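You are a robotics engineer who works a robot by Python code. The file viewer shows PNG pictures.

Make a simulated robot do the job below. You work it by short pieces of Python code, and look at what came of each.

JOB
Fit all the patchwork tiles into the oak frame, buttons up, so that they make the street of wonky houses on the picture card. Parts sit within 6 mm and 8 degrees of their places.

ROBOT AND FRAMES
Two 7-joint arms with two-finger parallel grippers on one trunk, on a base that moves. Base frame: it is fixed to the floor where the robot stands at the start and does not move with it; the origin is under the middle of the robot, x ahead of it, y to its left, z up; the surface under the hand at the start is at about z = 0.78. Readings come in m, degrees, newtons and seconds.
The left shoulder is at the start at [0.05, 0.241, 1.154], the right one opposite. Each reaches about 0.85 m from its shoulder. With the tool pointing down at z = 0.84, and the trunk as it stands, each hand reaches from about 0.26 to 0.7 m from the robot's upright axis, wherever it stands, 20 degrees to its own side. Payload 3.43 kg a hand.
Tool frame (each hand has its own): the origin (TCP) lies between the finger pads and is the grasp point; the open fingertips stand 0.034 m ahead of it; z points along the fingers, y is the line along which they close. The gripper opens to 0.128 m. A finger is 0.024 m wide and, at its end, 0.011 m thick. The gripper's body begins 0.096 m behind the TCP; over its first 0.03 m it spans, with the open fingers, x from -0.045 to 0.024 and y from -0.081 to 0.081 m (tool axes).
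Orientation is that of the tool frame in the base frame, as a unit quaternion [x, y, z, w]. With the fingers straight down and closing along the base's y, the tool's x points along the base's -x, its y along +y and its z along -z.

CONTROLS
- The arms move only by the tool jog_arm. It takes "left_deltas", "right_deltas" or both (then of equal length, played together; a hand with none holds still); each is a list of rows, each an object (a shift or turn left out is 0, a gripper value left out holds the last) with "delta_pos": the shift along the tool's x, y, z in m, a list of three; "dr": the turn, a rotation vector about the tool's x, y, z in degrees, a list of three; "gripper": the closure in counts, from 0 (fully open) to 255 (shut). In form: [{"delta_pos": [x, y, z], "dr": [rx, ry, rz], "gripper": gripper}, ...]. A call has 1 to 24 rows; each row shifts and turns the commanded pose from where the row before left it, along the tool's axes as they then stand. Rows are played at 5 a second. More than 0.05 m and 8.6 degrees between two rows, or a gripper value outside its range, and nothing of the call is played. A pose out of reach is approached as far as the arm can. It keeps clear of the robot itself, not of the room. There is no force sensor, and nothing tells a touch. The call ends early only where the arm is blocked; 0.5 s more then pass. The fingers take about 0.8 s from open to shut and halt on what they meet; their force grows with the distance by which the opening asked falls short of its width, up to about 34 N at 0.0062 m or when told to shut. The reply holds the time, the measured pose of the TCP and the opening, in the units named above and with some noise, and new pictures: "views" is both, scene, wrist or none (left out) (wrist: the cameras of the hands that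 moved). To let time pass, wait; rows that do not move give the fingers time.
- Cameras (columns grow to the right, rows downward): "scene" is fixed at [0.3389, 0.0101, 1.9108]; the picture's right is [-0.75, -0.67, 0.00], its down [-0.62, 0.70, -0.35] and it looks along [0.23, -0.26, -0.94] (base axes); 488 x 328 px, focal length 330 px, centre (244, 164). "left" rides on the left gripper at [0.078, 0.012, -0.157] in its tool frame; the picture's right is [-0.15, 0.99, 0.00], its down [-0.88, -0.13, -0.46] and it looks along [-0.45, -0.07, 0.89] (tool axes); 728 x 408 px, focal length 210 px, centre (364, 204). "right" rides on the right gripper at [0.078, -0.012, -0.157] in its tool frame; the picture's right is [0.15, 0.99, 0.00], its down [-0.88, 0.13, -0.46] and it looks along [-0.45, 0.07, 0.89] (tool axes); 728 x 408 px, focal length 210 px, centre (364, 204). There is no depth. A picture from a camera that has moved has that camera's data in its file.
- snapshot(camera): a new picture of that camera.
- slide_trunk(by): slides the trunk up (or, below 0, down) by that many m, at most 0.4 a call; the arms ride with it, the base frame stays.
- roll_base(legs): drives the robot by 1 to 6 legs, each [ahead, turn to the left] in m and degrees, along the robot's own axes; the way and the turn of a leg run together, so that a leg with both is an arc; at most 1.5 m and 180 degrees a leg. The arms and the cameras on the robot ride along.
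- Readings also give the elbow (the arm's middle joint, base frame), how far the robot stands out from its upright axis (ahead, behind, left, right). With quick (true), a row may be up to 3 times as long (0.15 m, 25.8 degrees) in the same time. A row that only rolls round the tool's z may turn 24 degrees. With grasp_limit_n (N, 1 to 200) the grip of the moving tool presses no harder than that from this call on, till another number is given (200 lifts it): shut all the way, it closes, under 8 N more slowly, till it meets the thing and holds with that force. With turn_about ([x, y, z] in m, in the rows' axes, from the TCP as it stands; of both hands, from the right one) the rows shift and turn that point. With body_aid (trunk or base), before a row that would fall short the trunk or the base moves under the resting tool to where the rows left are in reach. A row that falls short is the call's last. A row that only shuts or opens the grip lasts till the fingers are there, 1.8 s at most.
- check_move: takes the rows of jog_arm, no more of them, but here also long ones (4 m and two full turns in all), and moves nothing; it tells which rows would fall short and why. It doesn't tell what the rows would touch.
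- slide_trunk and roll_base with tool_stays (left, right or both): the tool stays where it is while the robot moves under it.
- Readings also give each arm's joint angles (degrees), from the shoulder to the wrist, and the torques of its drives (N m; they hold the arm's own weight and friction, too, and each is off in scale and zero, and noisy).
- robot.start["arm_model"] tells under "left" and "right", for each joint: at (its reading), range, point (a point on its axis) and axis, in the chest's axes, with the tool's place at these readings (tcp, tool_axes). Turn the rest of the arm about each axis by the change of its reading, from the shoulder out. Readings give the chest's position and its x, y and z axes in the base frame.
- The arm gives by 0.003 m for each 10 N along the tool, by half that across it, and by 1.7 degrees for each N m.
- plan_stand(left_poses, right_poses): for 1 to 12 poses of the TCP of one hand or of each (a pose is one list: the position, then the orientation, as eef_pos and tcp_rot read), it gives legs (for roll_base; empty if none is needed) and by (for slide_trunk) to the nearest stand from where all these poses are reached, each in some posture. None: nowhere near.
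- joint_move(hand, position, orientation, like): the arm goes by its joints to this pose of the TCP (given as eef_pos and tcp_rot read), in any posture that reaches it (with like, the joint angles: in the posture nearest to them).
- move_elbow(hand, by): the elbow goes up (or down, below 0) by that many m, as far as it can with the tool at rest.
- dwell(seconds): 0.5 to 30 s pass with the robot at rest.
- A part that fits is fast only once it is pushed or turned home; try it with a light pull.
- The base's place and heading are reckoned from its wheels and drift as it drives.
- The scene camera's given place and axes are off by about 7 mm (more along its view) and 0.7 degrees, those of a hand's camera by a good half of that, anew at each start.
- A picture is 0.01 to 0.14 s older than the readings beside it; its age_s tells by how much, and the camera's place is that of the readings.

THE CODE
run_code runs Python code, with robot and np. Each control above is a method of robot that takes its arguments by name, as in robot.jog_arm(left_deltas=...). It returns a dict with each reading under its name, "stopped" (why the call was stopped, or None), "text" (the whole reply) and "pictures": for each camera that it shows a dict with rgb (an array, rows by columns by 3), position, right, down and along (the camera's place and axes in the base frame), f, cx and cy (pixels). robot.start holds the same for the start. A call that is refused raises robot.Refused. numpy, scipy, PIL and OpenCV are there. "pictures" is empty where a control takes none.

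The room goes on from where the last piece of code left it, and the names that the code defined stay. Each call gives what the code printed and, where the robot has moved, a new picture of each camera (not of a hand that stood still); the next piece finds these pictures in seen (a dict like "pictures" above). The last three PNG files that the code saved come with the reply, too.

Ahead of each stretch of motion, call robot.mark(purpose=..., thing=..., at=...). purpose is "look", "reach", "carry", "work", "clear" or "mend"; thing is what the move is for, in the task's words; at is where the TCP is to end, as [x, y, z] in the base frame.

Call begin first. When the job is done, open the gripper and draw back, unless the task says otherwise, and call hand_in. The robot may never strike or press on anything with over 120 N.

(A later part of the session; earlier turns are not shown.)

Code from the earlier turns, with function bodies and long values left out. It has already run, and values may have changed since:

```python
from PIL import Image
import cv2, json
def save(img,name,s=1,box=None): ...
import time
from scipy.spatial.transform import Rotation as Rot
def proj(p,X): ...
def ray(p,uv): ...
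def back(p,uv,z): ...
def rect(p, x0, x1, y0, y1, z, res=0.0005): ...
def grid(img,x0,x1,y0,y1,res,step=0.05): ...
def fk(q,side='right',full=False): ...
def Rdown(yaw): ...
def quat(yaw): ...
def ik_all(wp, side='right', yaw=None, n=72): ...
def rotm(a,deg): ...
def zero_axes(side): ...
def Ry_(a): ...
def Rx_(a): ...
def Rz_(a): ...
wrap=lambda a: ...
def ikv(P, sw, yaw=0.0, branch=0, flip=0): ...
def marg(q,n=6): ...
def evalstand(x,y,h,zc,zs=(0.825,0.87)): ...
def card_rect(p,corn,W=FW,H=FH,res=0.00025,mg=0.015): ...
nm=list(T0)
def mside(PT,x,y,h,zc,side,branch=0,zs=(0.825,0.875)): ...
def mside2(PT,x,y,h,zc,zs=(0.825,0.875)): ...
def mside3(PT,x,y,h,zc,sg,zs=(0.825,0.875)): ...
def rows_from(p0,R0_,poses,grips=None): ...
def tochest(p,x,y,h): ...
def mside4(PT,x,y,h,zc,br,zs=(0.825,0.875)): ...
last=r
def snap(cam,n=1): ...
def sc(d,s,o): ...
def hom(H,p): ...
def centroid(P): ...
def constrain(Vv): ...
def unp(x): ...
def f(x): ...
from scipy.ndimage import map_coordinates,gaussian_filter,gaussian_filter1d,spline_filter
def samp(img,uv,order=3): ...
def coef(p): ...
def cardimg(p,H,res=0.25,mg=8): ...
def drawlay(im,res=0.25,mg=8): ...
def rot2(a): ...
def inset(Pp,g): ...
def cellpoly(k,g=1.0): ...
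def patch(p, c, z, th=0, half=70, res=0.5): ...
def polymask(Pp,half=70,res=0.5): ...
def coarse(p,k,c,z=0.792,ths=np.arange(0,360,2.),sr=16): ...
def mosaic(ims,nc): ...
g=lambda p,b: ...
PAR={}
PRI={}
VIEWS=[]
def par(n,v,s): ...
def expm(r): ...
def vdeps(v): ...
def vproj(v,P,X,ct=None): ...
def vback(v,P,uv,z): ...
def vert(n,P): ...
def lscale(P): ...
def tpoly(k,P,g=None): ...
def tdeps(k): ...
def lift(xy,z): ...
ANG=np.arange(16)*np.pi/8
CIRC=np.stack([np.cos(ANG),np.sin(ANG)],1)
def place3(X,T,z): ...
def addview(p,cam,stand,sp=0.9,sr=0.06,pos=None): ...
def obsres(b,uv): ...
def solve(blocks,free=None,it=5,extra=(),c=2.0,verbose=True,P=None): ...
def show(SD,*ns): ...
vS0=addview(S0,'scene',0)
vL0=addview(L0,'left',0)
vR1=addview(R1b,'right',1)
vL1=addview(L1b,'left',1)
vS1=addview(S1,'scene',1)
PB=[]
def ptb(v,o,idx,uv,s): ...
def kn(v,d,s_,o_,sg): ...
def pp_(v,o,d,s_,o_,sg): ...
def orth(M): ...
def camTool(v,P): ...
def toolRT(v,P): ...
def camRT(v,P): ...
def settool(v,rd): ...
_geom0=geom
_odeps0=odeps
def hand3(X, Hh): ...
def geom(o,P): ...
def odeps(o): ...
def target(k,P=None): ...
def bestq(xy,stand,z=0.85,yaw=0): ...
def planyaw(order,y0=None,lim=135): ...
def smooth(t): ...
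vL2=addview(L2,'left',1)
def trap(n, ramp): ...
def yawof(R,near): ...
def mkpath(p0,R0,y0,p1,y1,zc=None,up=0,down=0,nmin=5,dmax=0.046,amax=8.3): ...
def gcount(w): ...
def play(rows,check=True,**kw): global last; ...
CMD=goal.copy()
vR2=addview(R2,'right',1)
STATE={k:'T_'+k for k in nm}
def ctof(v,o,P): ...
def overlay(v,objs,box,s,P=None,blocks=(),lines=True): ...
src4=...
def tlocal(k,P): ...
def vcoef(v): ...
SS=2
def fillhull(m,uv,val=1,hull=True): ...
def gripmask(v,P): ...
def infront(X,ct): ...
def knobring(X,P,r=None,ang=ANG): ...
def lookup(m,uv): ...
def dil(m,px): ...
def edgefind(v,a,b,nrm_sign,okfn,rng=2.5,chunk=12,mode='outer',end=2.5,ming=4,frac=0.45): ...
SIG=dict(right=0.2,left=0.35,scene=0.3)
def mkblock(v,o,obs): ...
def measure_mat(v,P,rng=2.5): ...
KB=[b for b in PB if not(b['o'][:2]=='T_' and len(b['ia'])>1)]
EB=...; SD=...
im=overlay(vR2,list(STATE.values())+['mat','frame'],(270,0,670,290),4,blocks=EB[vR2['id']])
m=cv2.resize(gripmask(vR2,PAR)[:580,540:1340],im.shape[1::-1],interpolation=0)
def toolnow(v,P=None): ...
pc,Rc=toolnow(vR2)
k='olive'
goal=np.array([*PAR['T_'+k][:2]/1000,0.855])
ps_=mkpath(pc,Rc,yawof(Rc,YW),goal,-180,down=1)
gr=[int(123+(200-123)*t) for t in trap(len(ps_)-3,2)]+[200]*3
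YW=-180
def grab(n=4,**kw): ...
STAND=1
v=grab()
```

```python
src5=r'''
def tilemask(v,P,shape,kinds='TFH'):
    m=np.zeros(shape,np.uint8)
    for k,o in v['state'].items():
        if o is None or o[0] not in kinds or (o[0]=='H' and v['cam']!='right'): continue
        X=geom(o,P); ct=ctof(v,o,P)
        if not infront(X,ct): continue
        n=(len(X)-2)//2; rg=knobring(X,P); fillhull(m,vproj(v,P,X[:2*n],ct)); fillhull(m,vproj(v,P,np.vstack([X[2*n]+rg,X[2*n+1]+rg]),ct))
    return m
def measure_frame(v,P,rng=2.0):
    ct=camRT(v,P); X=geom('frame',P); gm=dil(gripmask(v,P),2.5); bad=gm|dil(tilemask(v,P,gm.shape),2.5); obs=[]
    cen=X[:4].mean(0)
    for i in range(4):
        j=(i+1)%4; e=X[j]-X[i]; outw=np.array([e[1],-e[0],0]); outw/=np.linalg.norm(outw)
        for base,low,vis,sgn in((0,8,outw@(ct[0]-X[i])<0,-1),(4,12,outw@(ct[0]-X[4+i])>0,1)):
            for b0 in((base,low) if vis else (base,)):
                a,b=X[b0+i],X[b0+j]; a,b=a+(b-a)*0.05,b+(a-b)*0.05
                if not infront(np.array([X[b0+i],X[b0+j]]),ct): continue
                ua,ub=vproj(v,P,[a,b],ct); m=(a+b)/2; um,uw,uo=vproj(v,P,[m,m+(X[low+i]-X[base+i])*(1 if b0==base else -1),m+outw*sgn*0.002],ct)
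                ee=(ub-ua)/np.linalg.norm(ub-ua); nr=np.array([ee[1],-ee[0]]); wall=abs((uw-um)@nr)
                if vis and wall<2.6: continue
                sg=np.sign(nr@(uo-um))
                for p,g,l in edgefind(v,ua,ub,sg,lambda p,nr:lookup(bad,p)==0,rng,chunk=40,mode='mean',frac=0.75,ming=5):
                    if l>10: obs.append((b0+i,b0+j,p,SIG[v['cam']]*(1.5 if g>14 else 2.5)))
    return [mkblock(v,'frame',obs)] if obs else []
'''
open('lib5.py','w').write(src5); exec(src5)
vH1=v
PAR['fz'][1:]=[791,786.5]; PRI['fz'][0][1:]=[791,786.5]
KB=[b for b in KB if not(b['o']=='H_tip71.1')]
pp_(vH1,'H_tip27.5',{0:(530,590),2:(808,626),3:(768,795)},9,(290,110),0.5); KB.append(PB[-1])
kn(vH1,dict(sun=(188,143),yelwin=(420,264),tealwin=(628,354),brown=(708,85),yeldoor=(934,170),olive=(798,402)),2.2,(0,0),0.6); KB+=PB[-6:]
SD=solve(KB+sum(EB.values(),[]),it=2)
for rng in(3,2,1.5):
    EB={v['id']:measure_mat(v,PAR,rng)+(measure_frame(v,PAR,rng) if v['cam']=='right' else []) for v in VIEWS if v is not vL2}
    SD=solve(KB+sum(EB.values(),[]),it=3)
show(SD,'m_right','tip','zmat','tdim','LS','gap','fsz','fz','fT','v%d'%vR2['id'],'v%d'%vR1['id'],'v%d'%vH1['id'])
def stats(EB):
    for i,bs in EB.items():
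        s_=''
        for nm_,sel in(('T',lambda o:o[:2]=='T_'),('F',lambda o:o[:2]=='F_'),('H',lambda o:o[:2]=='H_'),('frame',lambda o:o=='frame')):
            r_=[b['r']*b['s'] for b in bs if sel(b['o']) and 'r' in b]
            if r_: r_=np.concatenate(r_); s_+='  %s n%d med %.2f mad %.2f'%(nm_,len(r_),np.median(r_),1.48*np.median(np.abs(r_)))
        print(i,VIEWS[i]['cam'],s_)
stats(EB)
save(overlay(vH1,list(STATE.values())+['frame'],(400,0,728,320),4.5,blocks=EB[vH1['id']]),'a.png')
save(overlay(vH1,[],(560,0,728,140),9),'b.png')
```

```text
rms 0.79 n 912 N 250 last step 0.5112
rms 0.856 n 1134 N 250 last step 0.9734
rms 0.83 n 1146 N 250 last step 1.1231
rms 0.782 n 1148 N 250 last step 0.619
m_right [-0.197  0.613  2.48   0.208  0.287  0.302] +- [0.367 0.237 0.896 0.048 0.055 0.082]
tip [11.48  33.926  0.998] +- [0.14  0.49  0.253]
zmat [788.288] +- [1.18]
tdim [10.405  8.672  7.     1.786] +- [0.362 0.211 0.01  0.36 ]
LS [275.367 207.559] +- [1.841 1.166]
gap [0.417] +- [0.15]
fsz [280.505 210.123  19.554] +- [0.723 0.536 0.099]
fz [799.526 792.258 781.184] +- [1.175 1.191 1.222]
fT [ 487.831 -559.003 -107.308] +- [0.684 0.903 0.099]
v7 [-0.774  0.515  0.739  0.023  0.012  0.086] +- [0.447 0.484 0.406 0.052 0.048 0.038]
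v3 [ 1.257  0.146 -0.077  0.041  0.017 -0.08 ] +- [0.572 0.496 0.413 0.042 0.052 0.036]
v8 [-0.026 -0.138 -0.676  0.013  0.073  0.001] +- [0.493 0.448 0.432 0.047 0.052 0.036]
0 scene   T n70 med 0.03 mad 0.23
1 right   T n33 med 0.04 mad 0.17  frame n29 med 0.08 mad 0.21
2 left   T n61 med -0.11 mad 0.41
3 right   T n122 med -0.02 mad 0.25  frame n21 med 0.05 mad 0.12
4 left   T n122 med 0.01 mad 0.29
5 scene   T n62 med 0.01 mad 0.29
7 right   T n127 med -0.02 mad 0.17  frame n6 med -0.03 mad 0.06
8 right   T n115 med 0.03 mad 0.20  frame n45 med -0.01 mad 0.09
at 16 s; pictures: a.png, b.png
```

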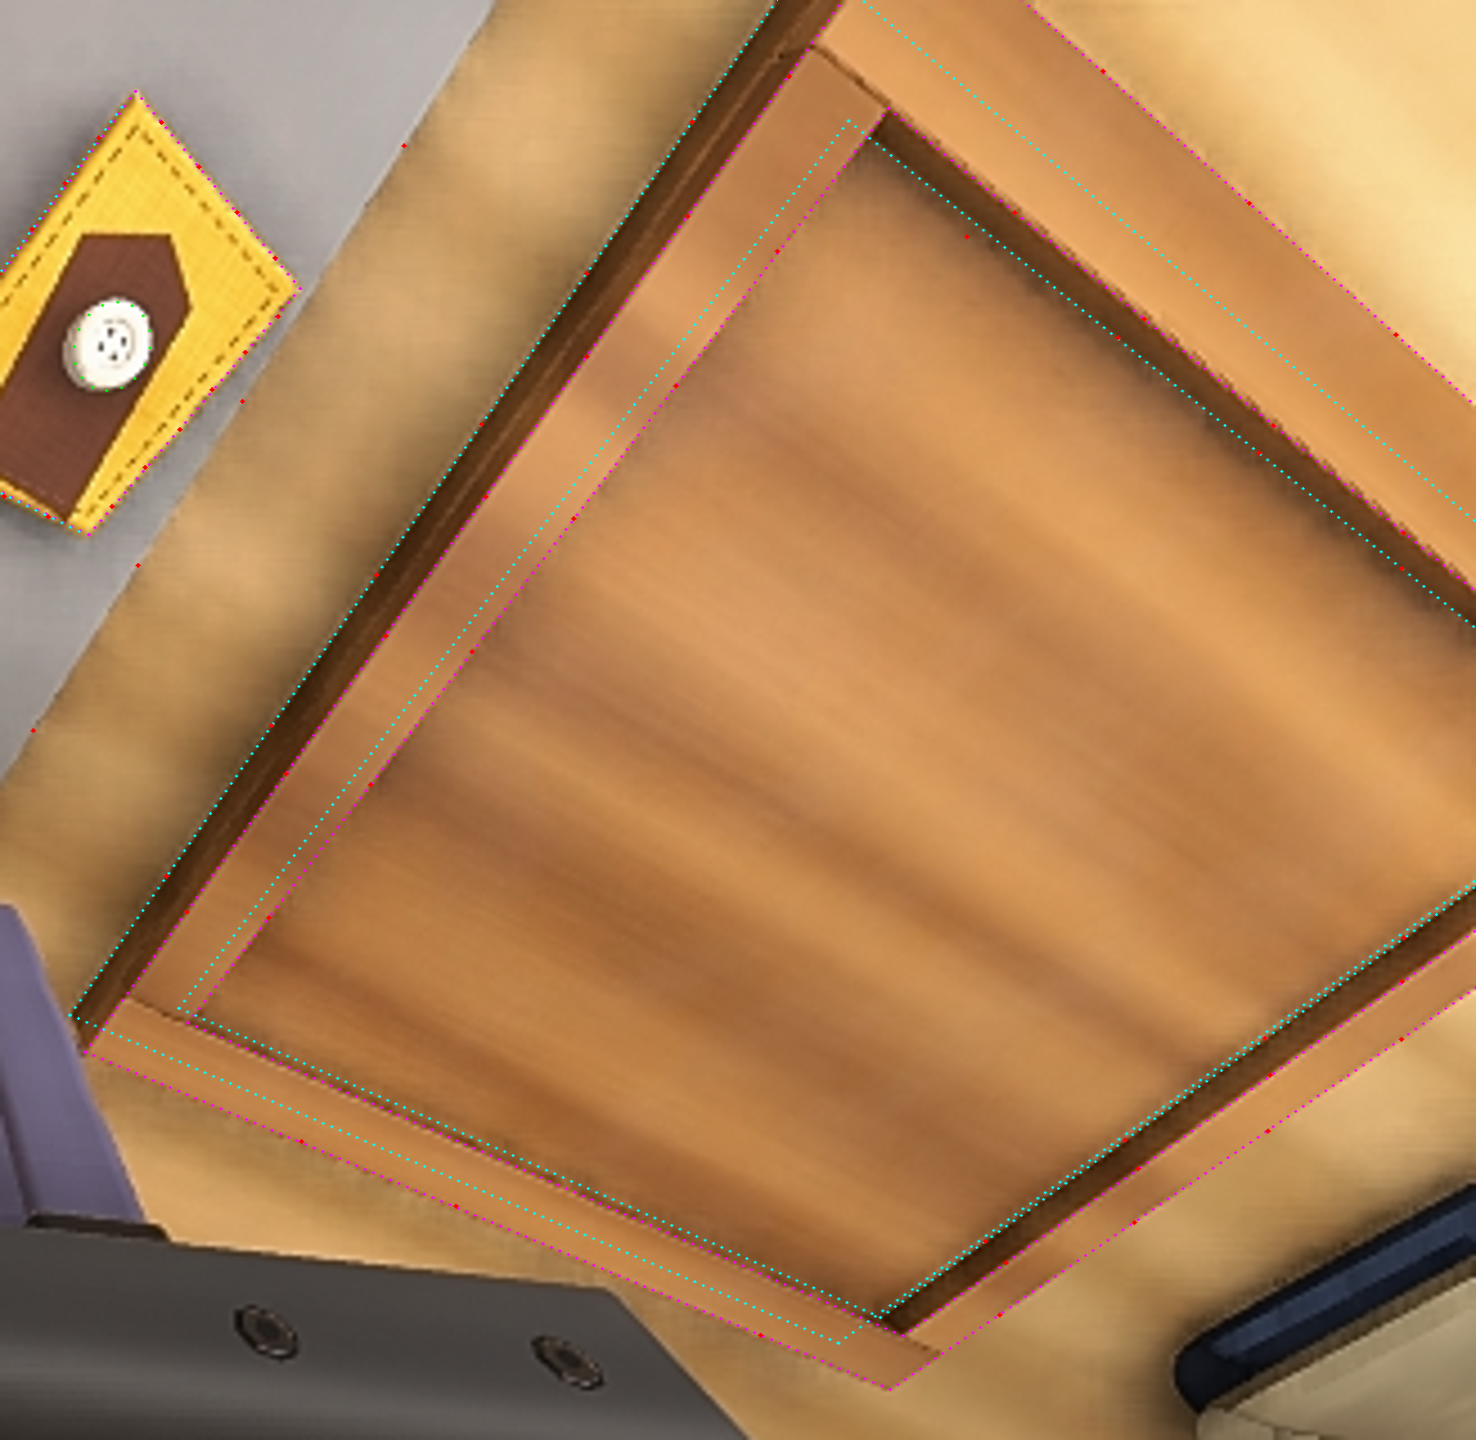

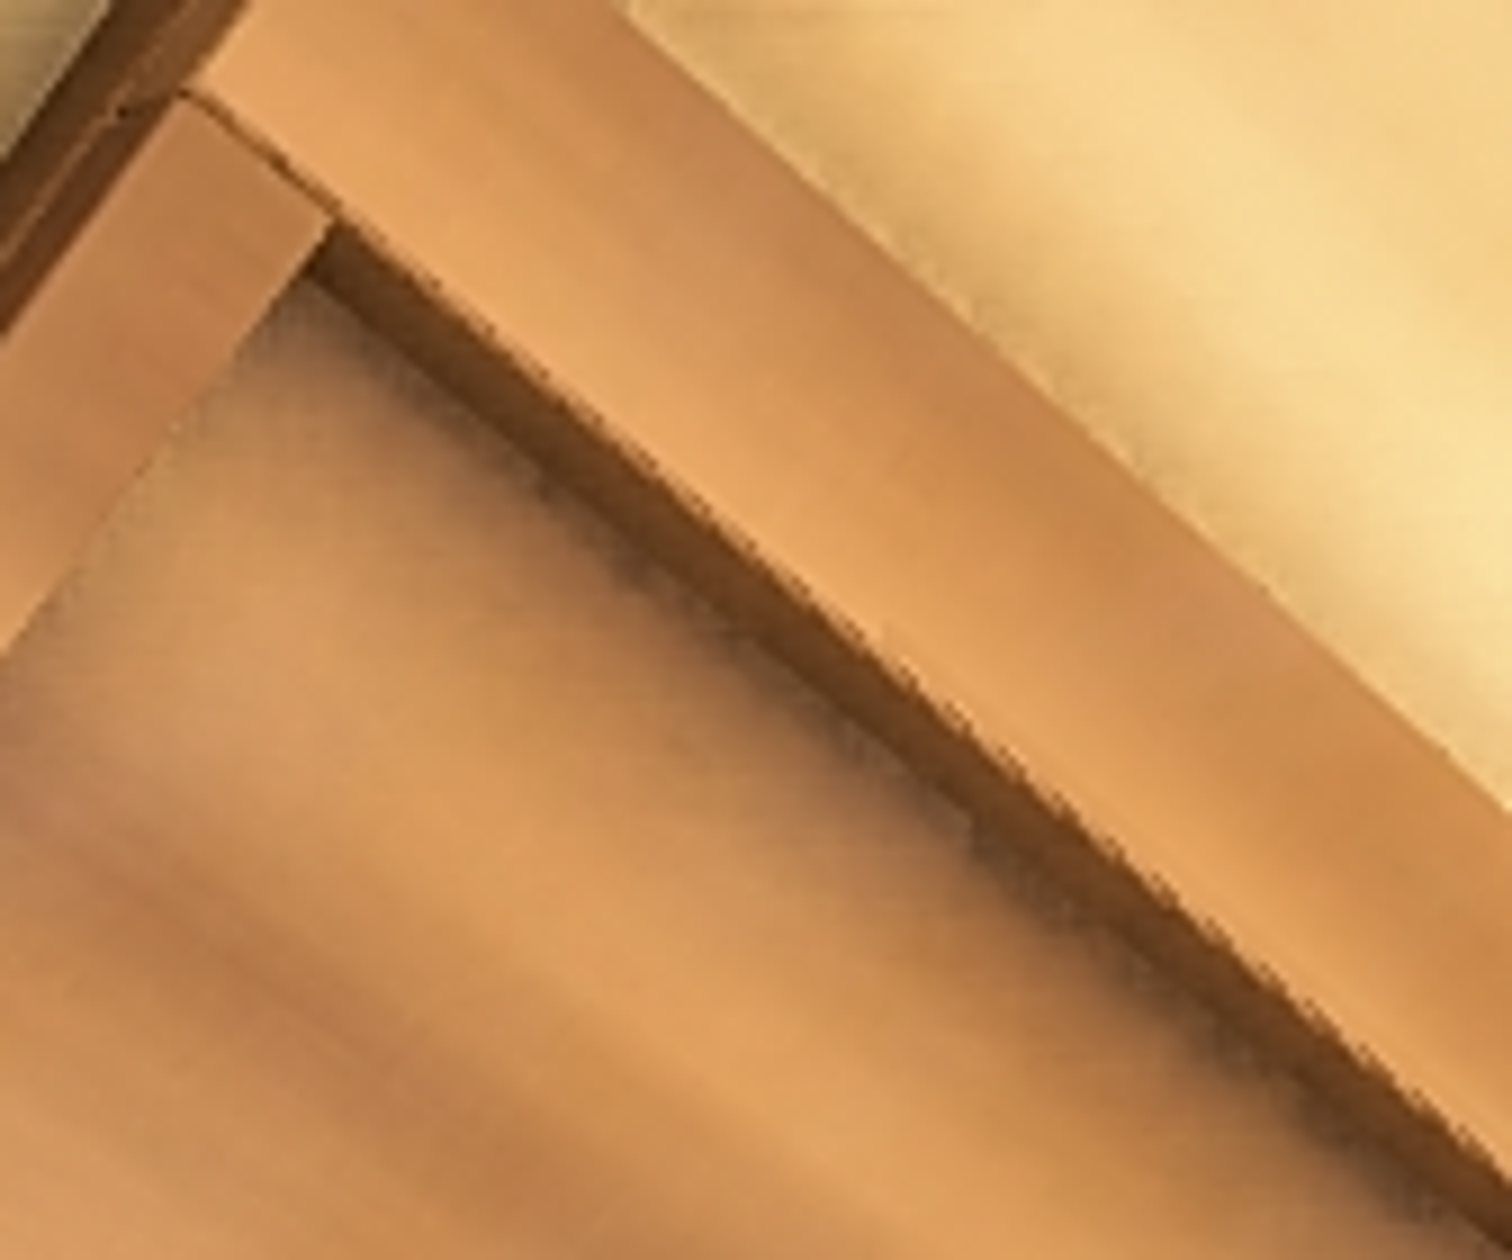

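```python
def remeasure(vs,rng=1.5):
    for v in vs: EB[v['id']]=measure_mat(v,PAR,rng)+(measure_frame(v,PAR,rng) if v['cam']=='right' else [])
def allb(): return KB+sum(EB.values(),[])
SD=solve(allb(),it=4); remeasure([v for v in VIEWS if v is not vL2]); SD=solve(allb(),it=5)
show(SD,'m_right','tip','zmat','tdim','LS','gap','fsz','fz','fT','T_olive')
def zgrip(): return (PAR['zmat'][0]+PAR['tdim'][0]+PAR['tdim'][1]-5.5+34)/1000
def pick(k,v,lim=20):
    global CMD
    pc,Rc=toolnow(v); y=yawof(Rc,YW); goal=np.array([*PAR[STATE[k]][:2]/1000,zgrip()+(0 if STATE[k][0]=='T' else (PAR['fz'][1]-PAR['zmat'][0])/1000)])
    print('pick correction mm',np.round((goal-pc)*1000,2),'tilt',np.round(np.degrees(Rc[:2,2]),2))
    s=[0.55,0.95,1,1]; sz=[0.2,0.55,0.87,1]; tilt=Rot.from_matrix(Rc@Rdown(y).T).as_rotvec()
    ps_=[(np.r_[pc[:2]+(goal[:2]-pc[:2])*a,pc[2]+(goal[2]-pc[2])*b],Rot.from_rotvec(tilt*(1-a)*1).as_matrix()@Rdown(y)) for a,b in zip(s,sz)]
    rows=rows_from(pc,Rc,ps_)+[{'gripper':255}]
    robot.mark(purpose='reach',thing=LABEL[k],at=goal.tolist())
    play(rows,grasp_limit_n=lim); return goal
LABEL=dict(olive='olive striped ground tile',mint='mint checked ground tile',brown='brown starred ground tile',gstripe='green striped ground tile',lime='lime dotted ground tile',dgreen='dark green ground tile',tealwin='teal window tile',tealdoor='teal door tile',yeldoor='yellow door tile',yelwin='yellow window tile',pinkwin='pink window tile',pinkdoor='pink door tile',navy='navy roof tile',red='red roof tile',purple='purple roof tile',white='white sky tile',cloud='cloud sky tile',bstripe='blue striped sky tile',sun='sun sky tile')
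goal=pick('olive',vH1)
v=grab(); v['goal']=goal; vG1=v; print(goal,v['tp_cam'],v['tp_eef'],v['tp_fk'],yawof(v['tR'],YW),v['tR'][:,2])
save(overlay(v,list(STATE.values()),(290,110,440,230),9),'b.png')
```

```text
rms 0.781 n 1148 N 250 last step 0.4648
rms 0.78 n 1143 N 250 last step 0.0572
m_right [-0.217  0.6    2.522  0.209  0.292  0.292] +- [0.368 0.237 0.896 0.049 0.055 0.082]
tip [11.478 33.926  0.991] +- [0.14  0.49  0.253]
zmat [788.212] +- [1.181]
tdim [10.383  8.772  7.     1.881] +- [0.362 0.211 0.01  0.36 ]
LS [276.762 208.471] +- [1.791 1.148]
gap [0.501] +- [0.147]
fsz [280.604 210.06   19.563] +- [0.727 0.536 0.1  ]
fz [799.453 792.211 781.116] +- [1.176 1.192 1.223]
fT [ 487.909 -559.084 -107.299] +- [0.685 0.906 0.099]
T_olive [ 475.074 -292.288  157.236] +- [0.48  0.489 0.525]
pick correction mm [  1.15  -0.15 -18.69] tilt [ 0.18 -0.04]
t 18.7 stopped None eef [0.4761, -0.2933, 0.837] w 0.013 q [-28.4, 130.8, -10.6, 136.1, -92.3, 34.4, 53.5] elbow [0.3613, -0.4191, 1.3199] chest [0.2005, 0.0608, 1.1538]
[ 0.4751 -0.2923  0.8359] [ 0.4754 -0.2946  0.8367] [ 0.4761 -0.2933  0.837 ] [ 0.4744 -0.292   0.8367] -179.76550761437105 [-0.0018  0.0072 -1.    ]
at 19 s; pictures: scene, right, b.png
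```

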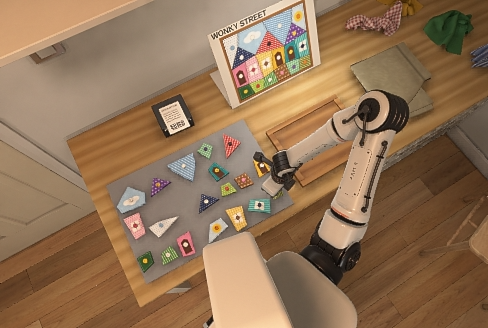

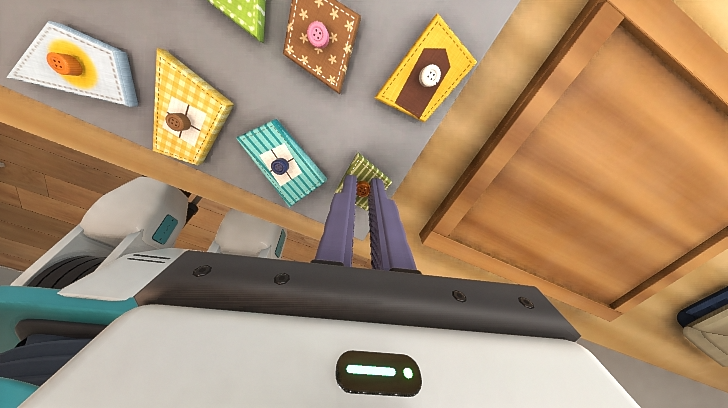

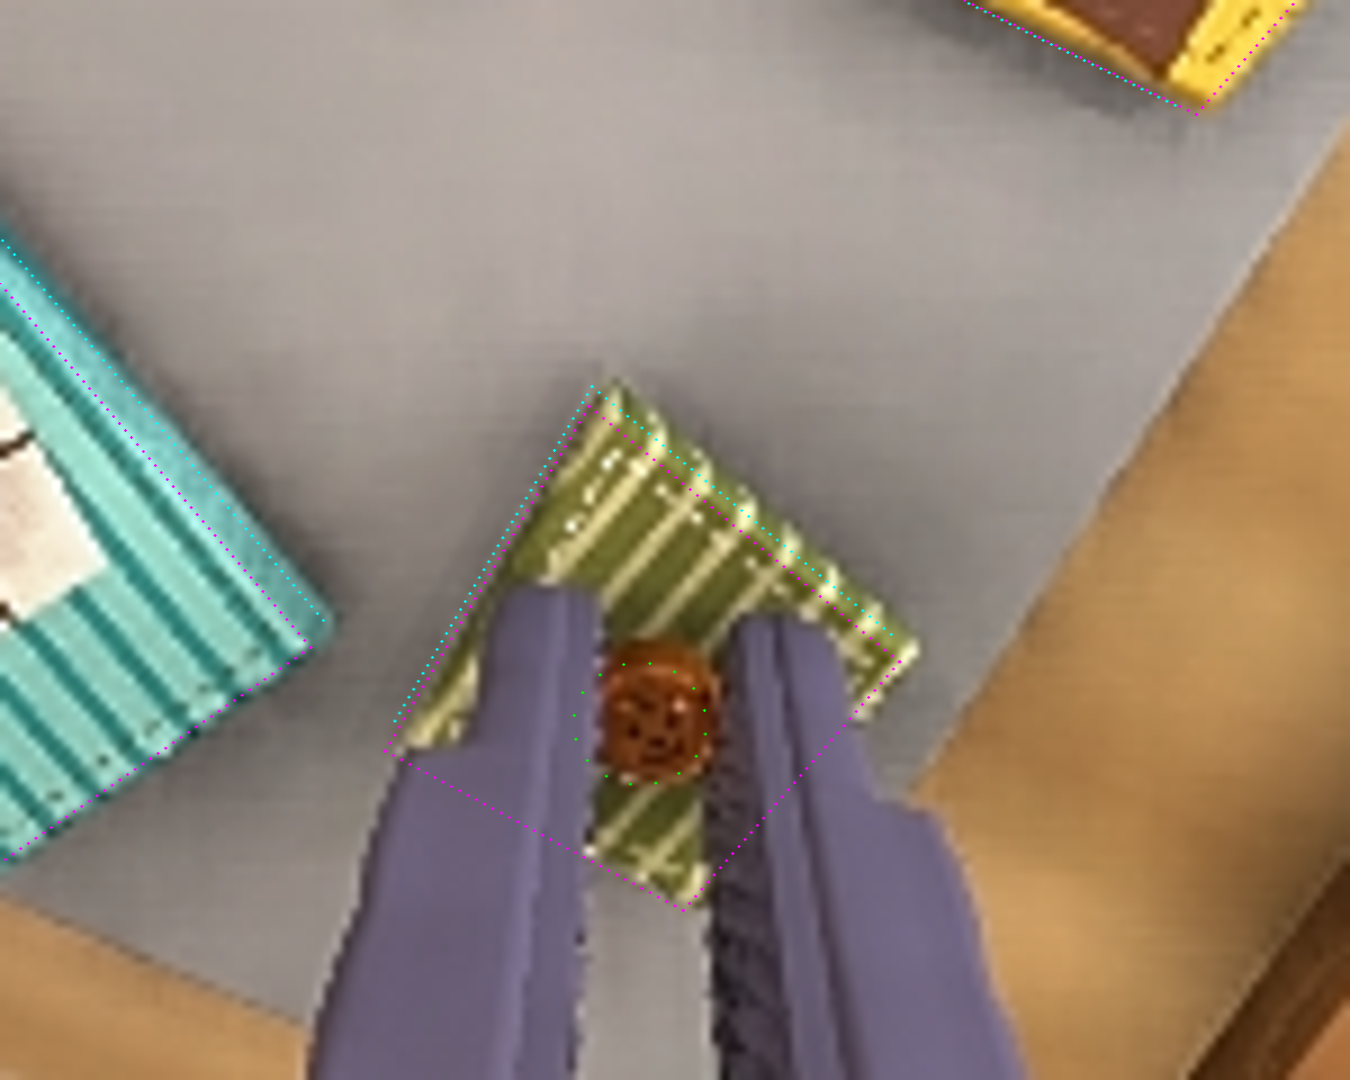

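```python
def vname(v): return 'v%d'%v['id']
def fitview(v,extra_free=(),rngs=(4,2,1.3),meas=None,extra=()):
    for rng in rngs:
        (meas or remeasure)([v],rng); SD=solve(EB[v['id']],free=[vname(v),*extra_free],it=4,verbose=False,extra=extra)
    stats({v['id']:EB[v['id']]}); return SD
def gripped(k,v):
    o='T_%s#%d'%(k,v['id']); par(o,PAR[STATE[k]],[1.5,1.5,3]); v['state'][k]=o
    SD=fitview(v,[o]); t,R=toolnow(v); T=PAR[o]
    print('tool err vs goal',np.round((t-v['goal'])*1000,2),'tilt',np.round(np.degrees(R[:2,2]),2),'tile moved',np.round(T-PAR[STATE[k]],2),'sd',np.round(SD[o],2))
    return o
def handfrom(v,o,z):
    t,R=toolnow(v); T=PAR[o]; p=R.T@(np.array([T[0],T[1],z])-t*1000)
    M=np.diag([-1.,1,-1])@R.T@Rot.from_euler('z',T[2],degrees=True).as_matrix(); a=np.degrees(np.arctan2(M[1,0]-M[0,1],M[0,0]+M[1,1]))
    rv=Rot.from_matrix(M@Rot.from_euler('z',-a,degrees=True).as_matrix()).as_rotvec(degrees=True)
    return np.array([*p,a,rv[0],rv[1]])
o=gripped('olive',vG1)
pp_(vG1,'H_tip13.0',{0:(602,594),2:(733,617),3:(700,790)},9,(290,110),0.6); KB.append(PB[-1])
SD=solve(allb(),it=4); show(SD,'m_right','tip','zmat','tdim','LS','gap','fsz','fz','fT',o,vname(vG1),vname(vH1))
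print(handfrom(vG1,o,PAR['zmat'][0]))
for v in(vH1,vG1): t,R=toolnow(v); print(t*1000,yawof(R,-180),np.degrees(R[:2,2]),(v['tp_fk']-t)*1000,np.round(Rot.from_matrix(v['R_fk']@R.T).as_rotvec(degrees=True),2))
save(overlay(vG1,list(vG1['state'].values()),(290,110,440,230),9,blocks=EB[vG1['id']]),'b.png')
```

```text
9 right   T n117 med 0.05 mad 0.14  frame n39 med -0.00 mad 0.10
tool err vs goal [ 0.04 -0.36  0.66] tilt [-0.2   0.35] tile moved [ 0.5  -0.17 -1.32] sd [0.21 0.27 0.77]
rms 0.767 n 1317 N 259 last step 0.0857
m_right [-0.39   0.588  3.085  0.183  0.302  0.294] +- [0.32  0.214 0.811 0.043 0.051 0.081]
tip [11.411 33.906  0.783] +- [0.134 0.489 0.208]
zmat [787.721] +- [1.046]
tdim [10.428  8.771  7.     1.92 ] +- [0.33  0.206 0.01  0.332]
LS [275.325 207.577] +- [1.706 1.094]
gap [0.367] +- [0.141]
fsz [280.609 210.155  19.564] +- [0.66  0.491 0.081]
fz [798.86  791.632 780.441] +- [1.039 1.052 1.075]
fT [ 488.159 -559.611 -107.285] +- [0.624 0.782 0.096]
T_olive#9 [ 475.613 -292.903  156.143] +- [0.464 0.472 0.841]
v9 [-0.277  0.879 -0.231 -0.041  0.059 -0.061] +- [0.372 0.35  0.36  0.037 0.044 0.032]
v8 [ 0.316 -0.535 -0.648  0.022  0.032  0.021] +- [0.371 0.35  0.347 0.038 0.046 0.031]
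[  0.292    0.1535  48.8747 -24.0307   0.3712   0.1595]
[ 474.263  -292.5641  854.64  ] -179.8759957685774 [ 0.2134 -0.0214] [-1.0434  1.0852  0.3902] [-0.11 -0.07  0.06]
[ 475.458  -293.0666  836.5968] -179.82666908590622 [-0.1606  0.3707] [-1.0629  1.0806  0.127 ] [-0.1  -0.09  0.07]
at 19 s; pictures: b.png
```

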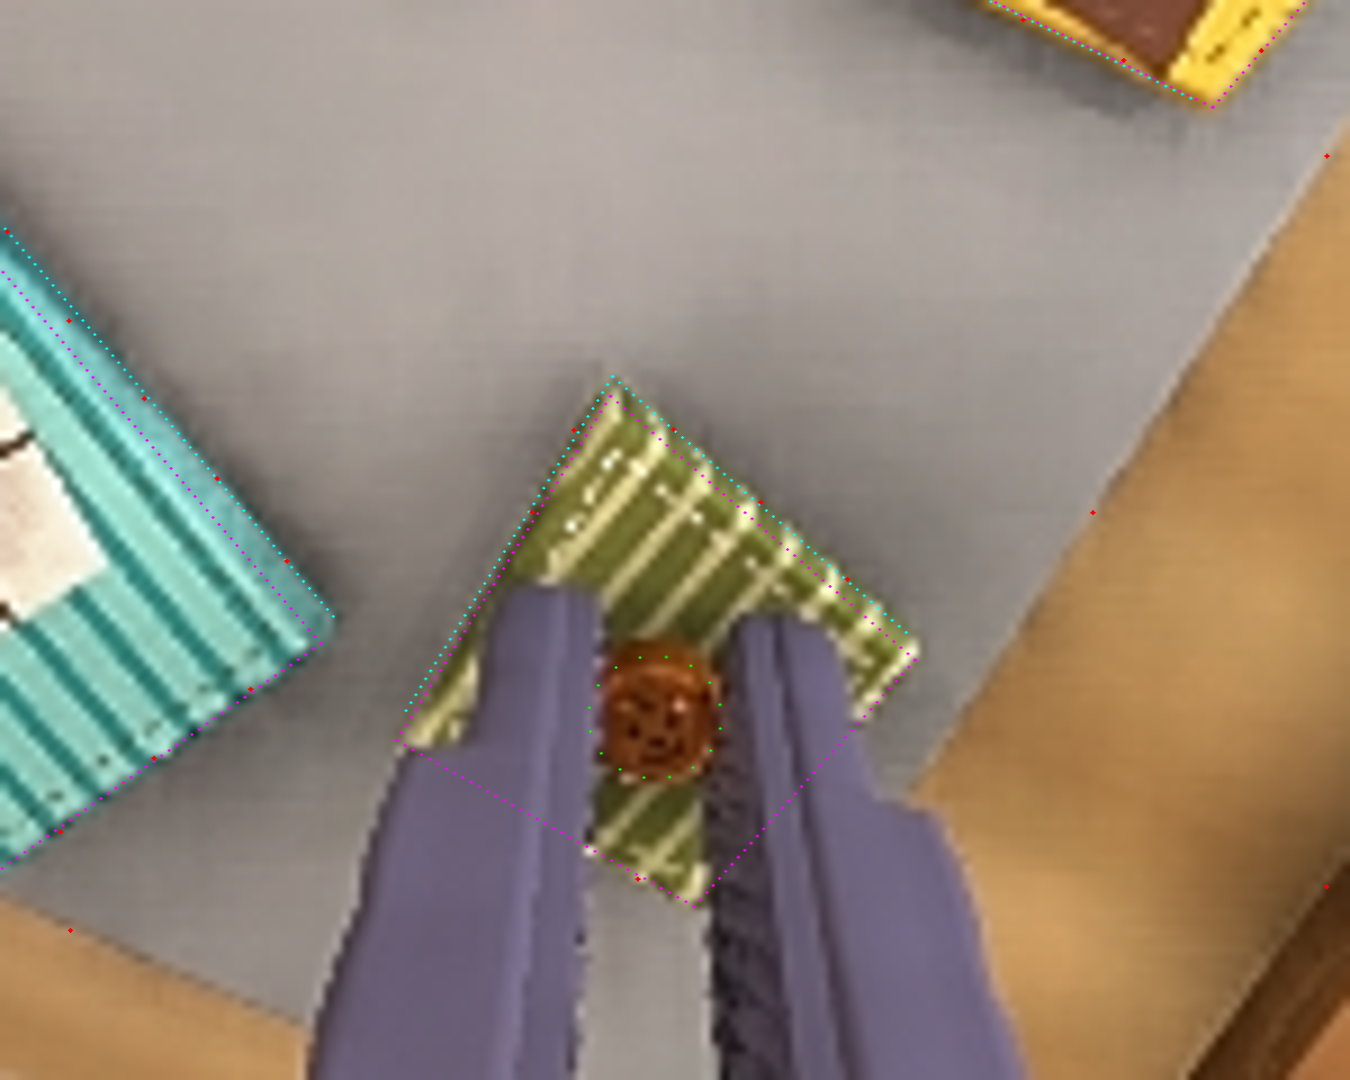

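```python
def tpatch(v,o,z,half=45,res=0.25,P=None):
    P=PAR if P is None else P
    t=np.arange(-half,half,res)+res/2; a,b=np.meshgrid(t,-t); X=np.stack([a.ravel(),b.ravel(),np.full(a.size,z)],1)
    W=hand3(X,P[o]) if o[0]=='H' else place3(X,P[o],P['zmat'][0] if o[0]=='T' else P['fz'][1])
    im=np.clip(samp(vcoef(v),vproj(v,P,W,ctof(v,o,P))),0,255).reshape(a.shape+(3,)).astype(np.uint8); im=np.ascontiguousarray(im)
    Pp=tpoly(o[2:].split('#')[0],P)
    for i in range(len(Pp)):
        for s in np.linspace(0,1,9):
            q=Pp[i]*(1-s)+Pp[(i+1)%len(Pp)]*s; cv2.circle(im,(int(((q[0]+half)/res-.5)*16),int(((half-q[1])/res-.5)*16)),16,(255,0,255),-1,cv2.LINE_AA,4)
    return im
ims=[tpatch(v,'T_'+k,11.5,50) for v,k in((vH1,'olive'),(vH1,'yeldoor'),(vH1,'brown'),(vH1,'tealwin'),(vH1,'yelwin'),(vH1,'sun'),(vR2,'lime'),(vR2,'tealdoor'),(vR2,'mint'),(vR2,'red'),(vR2,'navy'),(vR2,'bstripe'))]
save(mosaic(ims,4),'a.png')
```

```text
at 19 s; pictures: a.png
```

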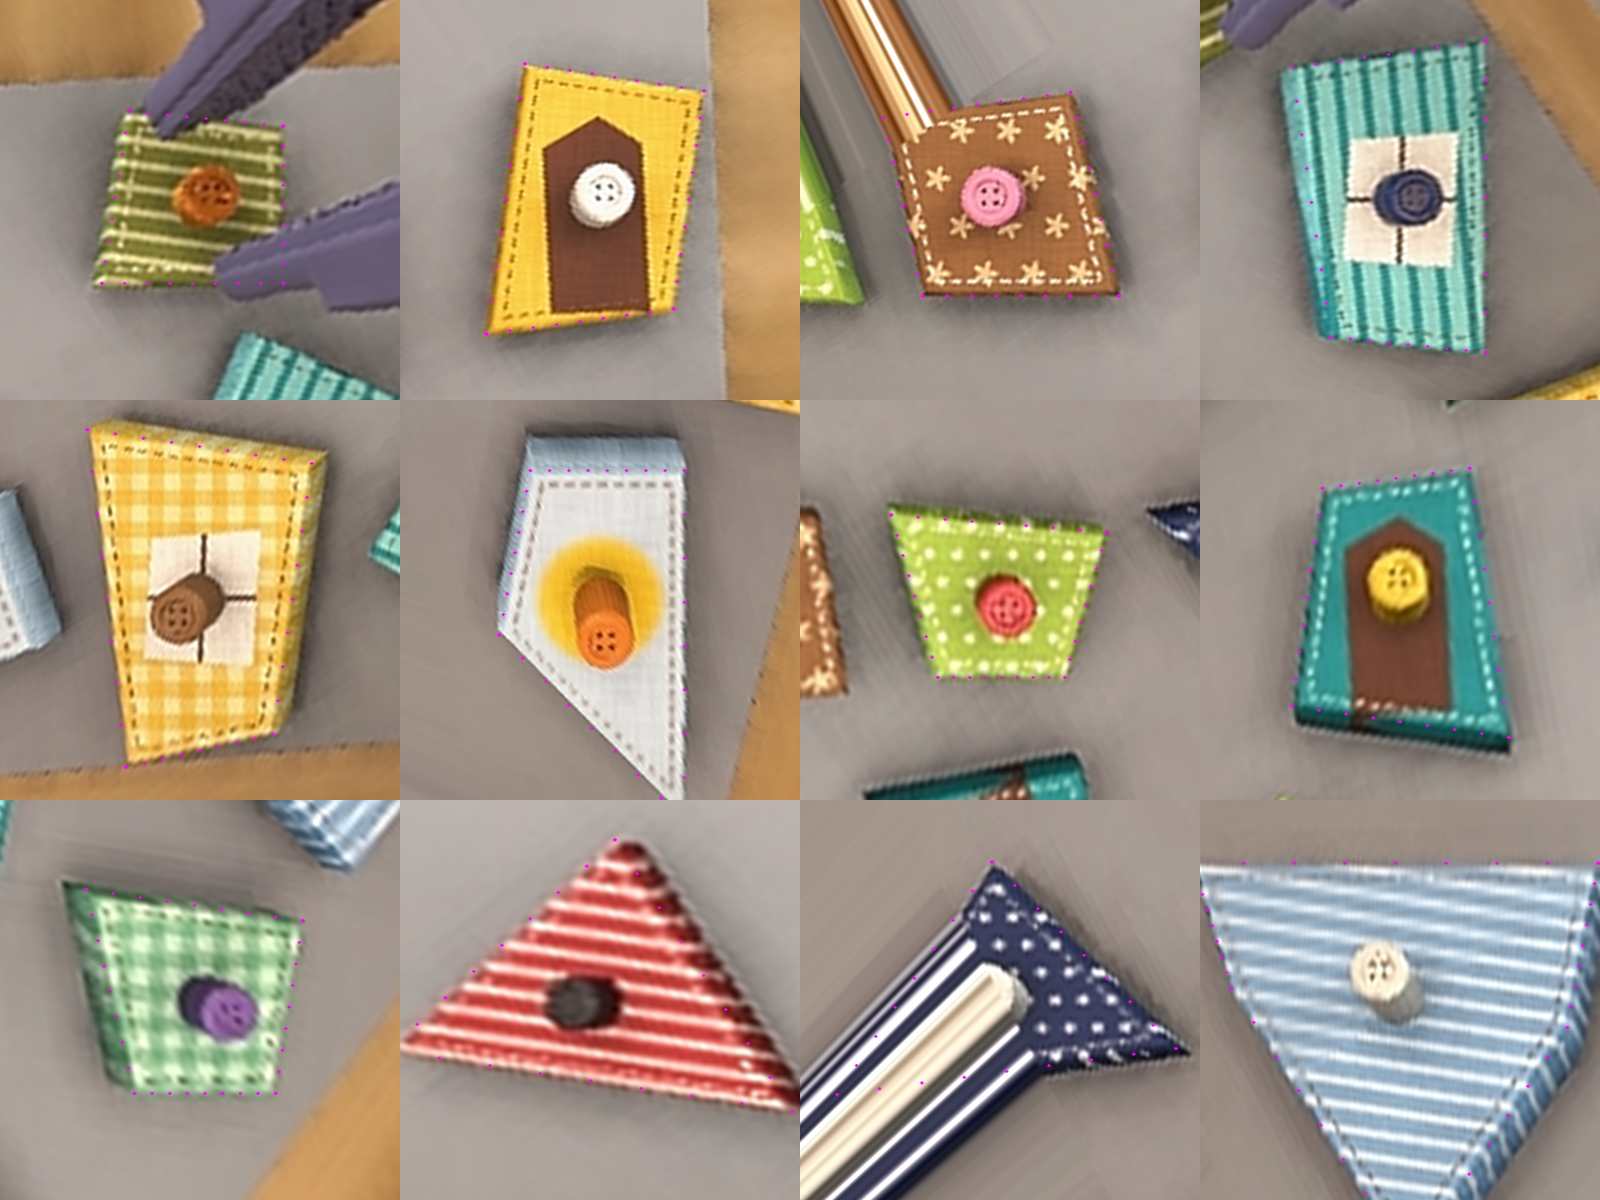

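```python
src6=r'''
POL={k:(1 if k in('olive','brown','lime','tealdoor','red','navy','purple','dgreen','gstripe') else -1) for k in nm}
def tname(o): return o[2:].split('|')[0].split('#')[0]
def geom(o,P):
    if o[:5]=='H_tip':
        w=float(o[5:])/2; a,z,dy=P['tip']; return np.array([[a,-w-dy,z],[-a,-w-dy,z],[a,w+dy,z],[-a,w+dy,z]])/1000
    if o[:2] in('T_','F_','H_'):
        b=o.split('|')[0]; k=tname(o)
        X=lift(tpoly(k,P,P['gap'][0]+P['stitch'][0]),P['stitch'][1]) if '|' in o else tlocal(k,P)
        return hand3(X,P[b]) if o[0]=='H' else place3(X,P[b],P['zmat'][0] if o[0]=='T' else P['fz'][1])
    return _geom0(o,P)
def odeps(o):
    if o[:5]=='H_tip': return ['tip']
    if o[:2] in('T_','F_','H_'): return tdeps(tname(o))+[o.split('|')[0]]+dict(T=['zmat'],F=['fz'],H=[])[o[0]]+(['stitch'] if '|' in o else [])
    return _odeps0(o)
def ridgefind(v,a,b,pol,okfn,rng,chunk=16,d=1.1):
    L=np.linalg.norm(b-a)
    if L<10 or L>2000: return []
    e=(b-a)/L; nr=np.array([e[1],-e[0]]); ts=np.arange(2,L-2,0.5); pts=a+ts[:,None]*e; idx=np.nonzero(okfn(pts))[0]; out=[]
    if len(idx)<14: return out
    m=int(round(d/0.1)); ss=np.arange(-round(rng/0.1)-m-1,round(rng/0.1)+m+2)*0.1
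    for run in np.split(idx,np.nonzero(np.diff(idx)>1)[0]+1):
        if len(run)<14: continue
        prof=pol*samp(vcoef(v),pts[run][:,None,:]+ss[None,:,None]*nr).mean(-1)
        for ch in np.array_split(np.arange(len(run)),max(1,int(round(len(run)*0.5/chunk)))):
            p=prof[ch].mean(0); G=p[m:-m]-(p[:-2*m]+p[2*m:])/2; Gm=p[m:-m]-np.maximum(p[:-2*m],p[2*m:]); s2=ss[m:-m]
            i=1+G[1:-1].argmax()
            if not(G[i]>=G[i-1] and G[i]>G[i+1]) or G[i]<7 or Gm[i]<0.35*G[i]: continue
            out.append((pts[run[ch]].mean(0)+(s2[i]+0.05*(G[i-1]-G[i+1])/(G[i-1]-2*G[i]+G[i+1]))*nr,G[i],len(ch)*0.5))
    return out
def measure_stitch(v,P,rng=1.0):
    if v['cam']!='right': return []
    gm=gripmask(v,P); kb=np.zeros_like(gm); hm=np.zeros_like(gm); G={}
    for k,o in v['state'].items():
        if o is None: continue
        X=geom(o,P); ct=ctof(v,o,P)
        if not infront(X,ct): continue
        n=(len(X)-2)//2; rg=knobring(X,P); fillhull(kb,vproj(v,P,np.vstack([X[2*n]+rg,X[2*n+1]+rg]),ct)); G[o]=ct
        if o[0]=='H': fillhull(hm,vproj(v,P,X[:2*n],ct))
    bad=dil(gm|kb,1.5); bad2=bad|dil(hm,2); out=[]
    for o,ct in G.items():
        X=geom(o+'|s',P); uv=vproj(v,P,X,ct); n=len(X); obs=[]; m=bad if o[0]=='H' else bad2
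        for i in range(n):
            j=(i+1)%n; e=X[j]-X[i]; nw=np.cross(e,np.cross(X[1]-X[0],X[2]-X[1])); nw*=0.001/np.linalg.norm(nw); mid=(X[i]+X[j])/2
            q=vproj(v,P,[mid,mid+nw],ct); ee=(uv[j]-uv[i])/np.linalg.norm(uv[j]-uv[i]); pxmm=abs((q[1]-q[0])@[ee[1],-ee[0]])
            if pxmm<0.62: continue
            for p,g,l in ridgefind(v,uv[i],uv[j],POL[tname(o)],lambda p:lookup(m,p)==0,min(rng*max(1,pxmm),2.0*pxmm),d=max(1.1,0.95*pxmm)):
                obs.append((i,j,p,0.16*np.sqrt(max(1,12/l))*(1.6 if g<14 else 1)*max(1,pxmm/1.3)))
        if obs: out.append(mkblock(v,o+'|s',obs))
    return out
def remeasure(vs,rng=1.5):
    for v in vs: EB[v['id']]=measure_mat(v,PAR,rng)+(measure_frame(v,PAR,rng)+measure_stitch(v,PAR,min(rng*0.66,1.6)) if v['cam']=='right' and not(rng>3.5) else measure_frame(v,PAR,rng) if v['cam']=='right' else [])
def stats(EB):
    for i,bs in EB.items():
        s_=''
        for nm_,sel in(('T',lambda o:o[:2]=='T_' and '|' not in o),('Ts',lambda o:o[:2]=='T_' and '|' in o),('F',lambda o:o[:2]=='F_' and '|' not in o),('Fs',lambda o:o[:2]=='F_' and '|' in o),('H',lambda o:o[:2]=='H_' and '|' not in o),('Hs',lambda o:o[:2]=='H_' and '|' in o),('frame',lambda o:o=='frame')):
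            r_=[b['r']*b['s'] for b in bs if sel(b['o']) and 'r' in b]
            if r_: r_=np.concatenate(r_); s_+=' | %s n%d %.2f~%.2f'%(nm_,len(r_),np.median(r_),1.48*np.median(np.abs(r_)))
        print(i,VIEWS[i]['cam'],s_)
'''
open('lib6.py','w').write(src6); exec(src6)
par('stitch',[3.2,11.5],[1,2])
VS=lambda:[v for v in VIEWS if v is not vL2]
for rng in(2,1.5):
    remeasure(VS(),rng); SD=solve(allb(),it=4)
show(SD,'m_right','tip','zmat','tdim','stitch','LS','gap','fsz','fz','fT',o,'T_olive'); stats(EB)
for k in nm:
    r_=[b['r']*b['s'] for b in allb() if b['o'][:2]=='T_' and '|' in b['o'] and tname(b['o'])==k]
    if r_: r_=np.concatenate(r_); print(k,len(r_),np.median(r_).round(2),r_.std().round(2),end='; ')
save(overlay(vG1,list(vG1['state'].values()),(130,0,490,240),4.4,blocks=EB[vG1['id']],lines=False),'b.png')
```

```text
rms 0.806 n 1560 N 261 last step 1.0918
rms 0.784 n 1558 N 261 last step 0.1201
m_right [-0.415  0.592  3.105  0.186  0.301  0.302] +- [0.316 0.213 0.811 0.041 0.051 0.081]
tip [11.409 33.907  0.778] +- [0.134 0.489 0.207]
zmat [787.676] +- [1.043]
tdim [10.441  8.697  7.     1.936] +- [0.316 0.197 0.01  0.317]
stitch [ 3.385 11.545] +- [0.025 0.313]
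LS [275.401 207.192] +- [1.492 0.947]
gap [0.333] +- [0.121]
fsz [280.6   210.118  19.56 ] +- [0.652 0.485 0.08 ]
fz [798.964 791.743 780.557] +- [1.035 1.048 1.07 ]
fT [ 488.114 -559.583 -107.296] +- [0.623 0.776 0.096]
T_olive#9 [ 475.354 -292.883  156.491] +- [0.432 0.432 0.685]
T_olive [ 475.065 -292.809  157.492] +- [0.411 0.399 0.421]
0 scene  | T n72 0.02~0.21
1 right  | T n33 0.02~0.20 | frame n25 0.05~0.26
2 left  | T n62 -0.10~0.38
3 right  | T n120 -0.04~0.29 | Ts n10 0.07~0.17 | frame n21 0.05~0.10
4 left  | T n124 0.01~0.27
5 scene  | T n63 -0.01~0.30
7 right  | T n128 0.00~0.20 | Ts n72 0.01~0.14 | frame n6 -0.03~0.07
8 right  | T n116 0.02~0.23 | Ts n72 0.01~0.12 | frame n45 -0.02~0.10
9 right  | T n117 0.04~0.23 | Ts n79 0.02~0.11 | frame n39 -0.02~0.09
bstripe 12 0.0 0.25; mint 6 -0.07 0.05; red 3 0.26 0.09; tealdoor 8 0.0 0.15; navy 5 0.04 0.14; lime 14 0.08 0.25; brown 34 -0.15 0.1; yeldoor 28 -0.07 0.09; sun 32 0.06 0.1; yelwin 43 0.04 0.06; tealwin 31 0.07 0.17; olive 17 0.06 0.38;
at 19 s; pictures: b.png
```

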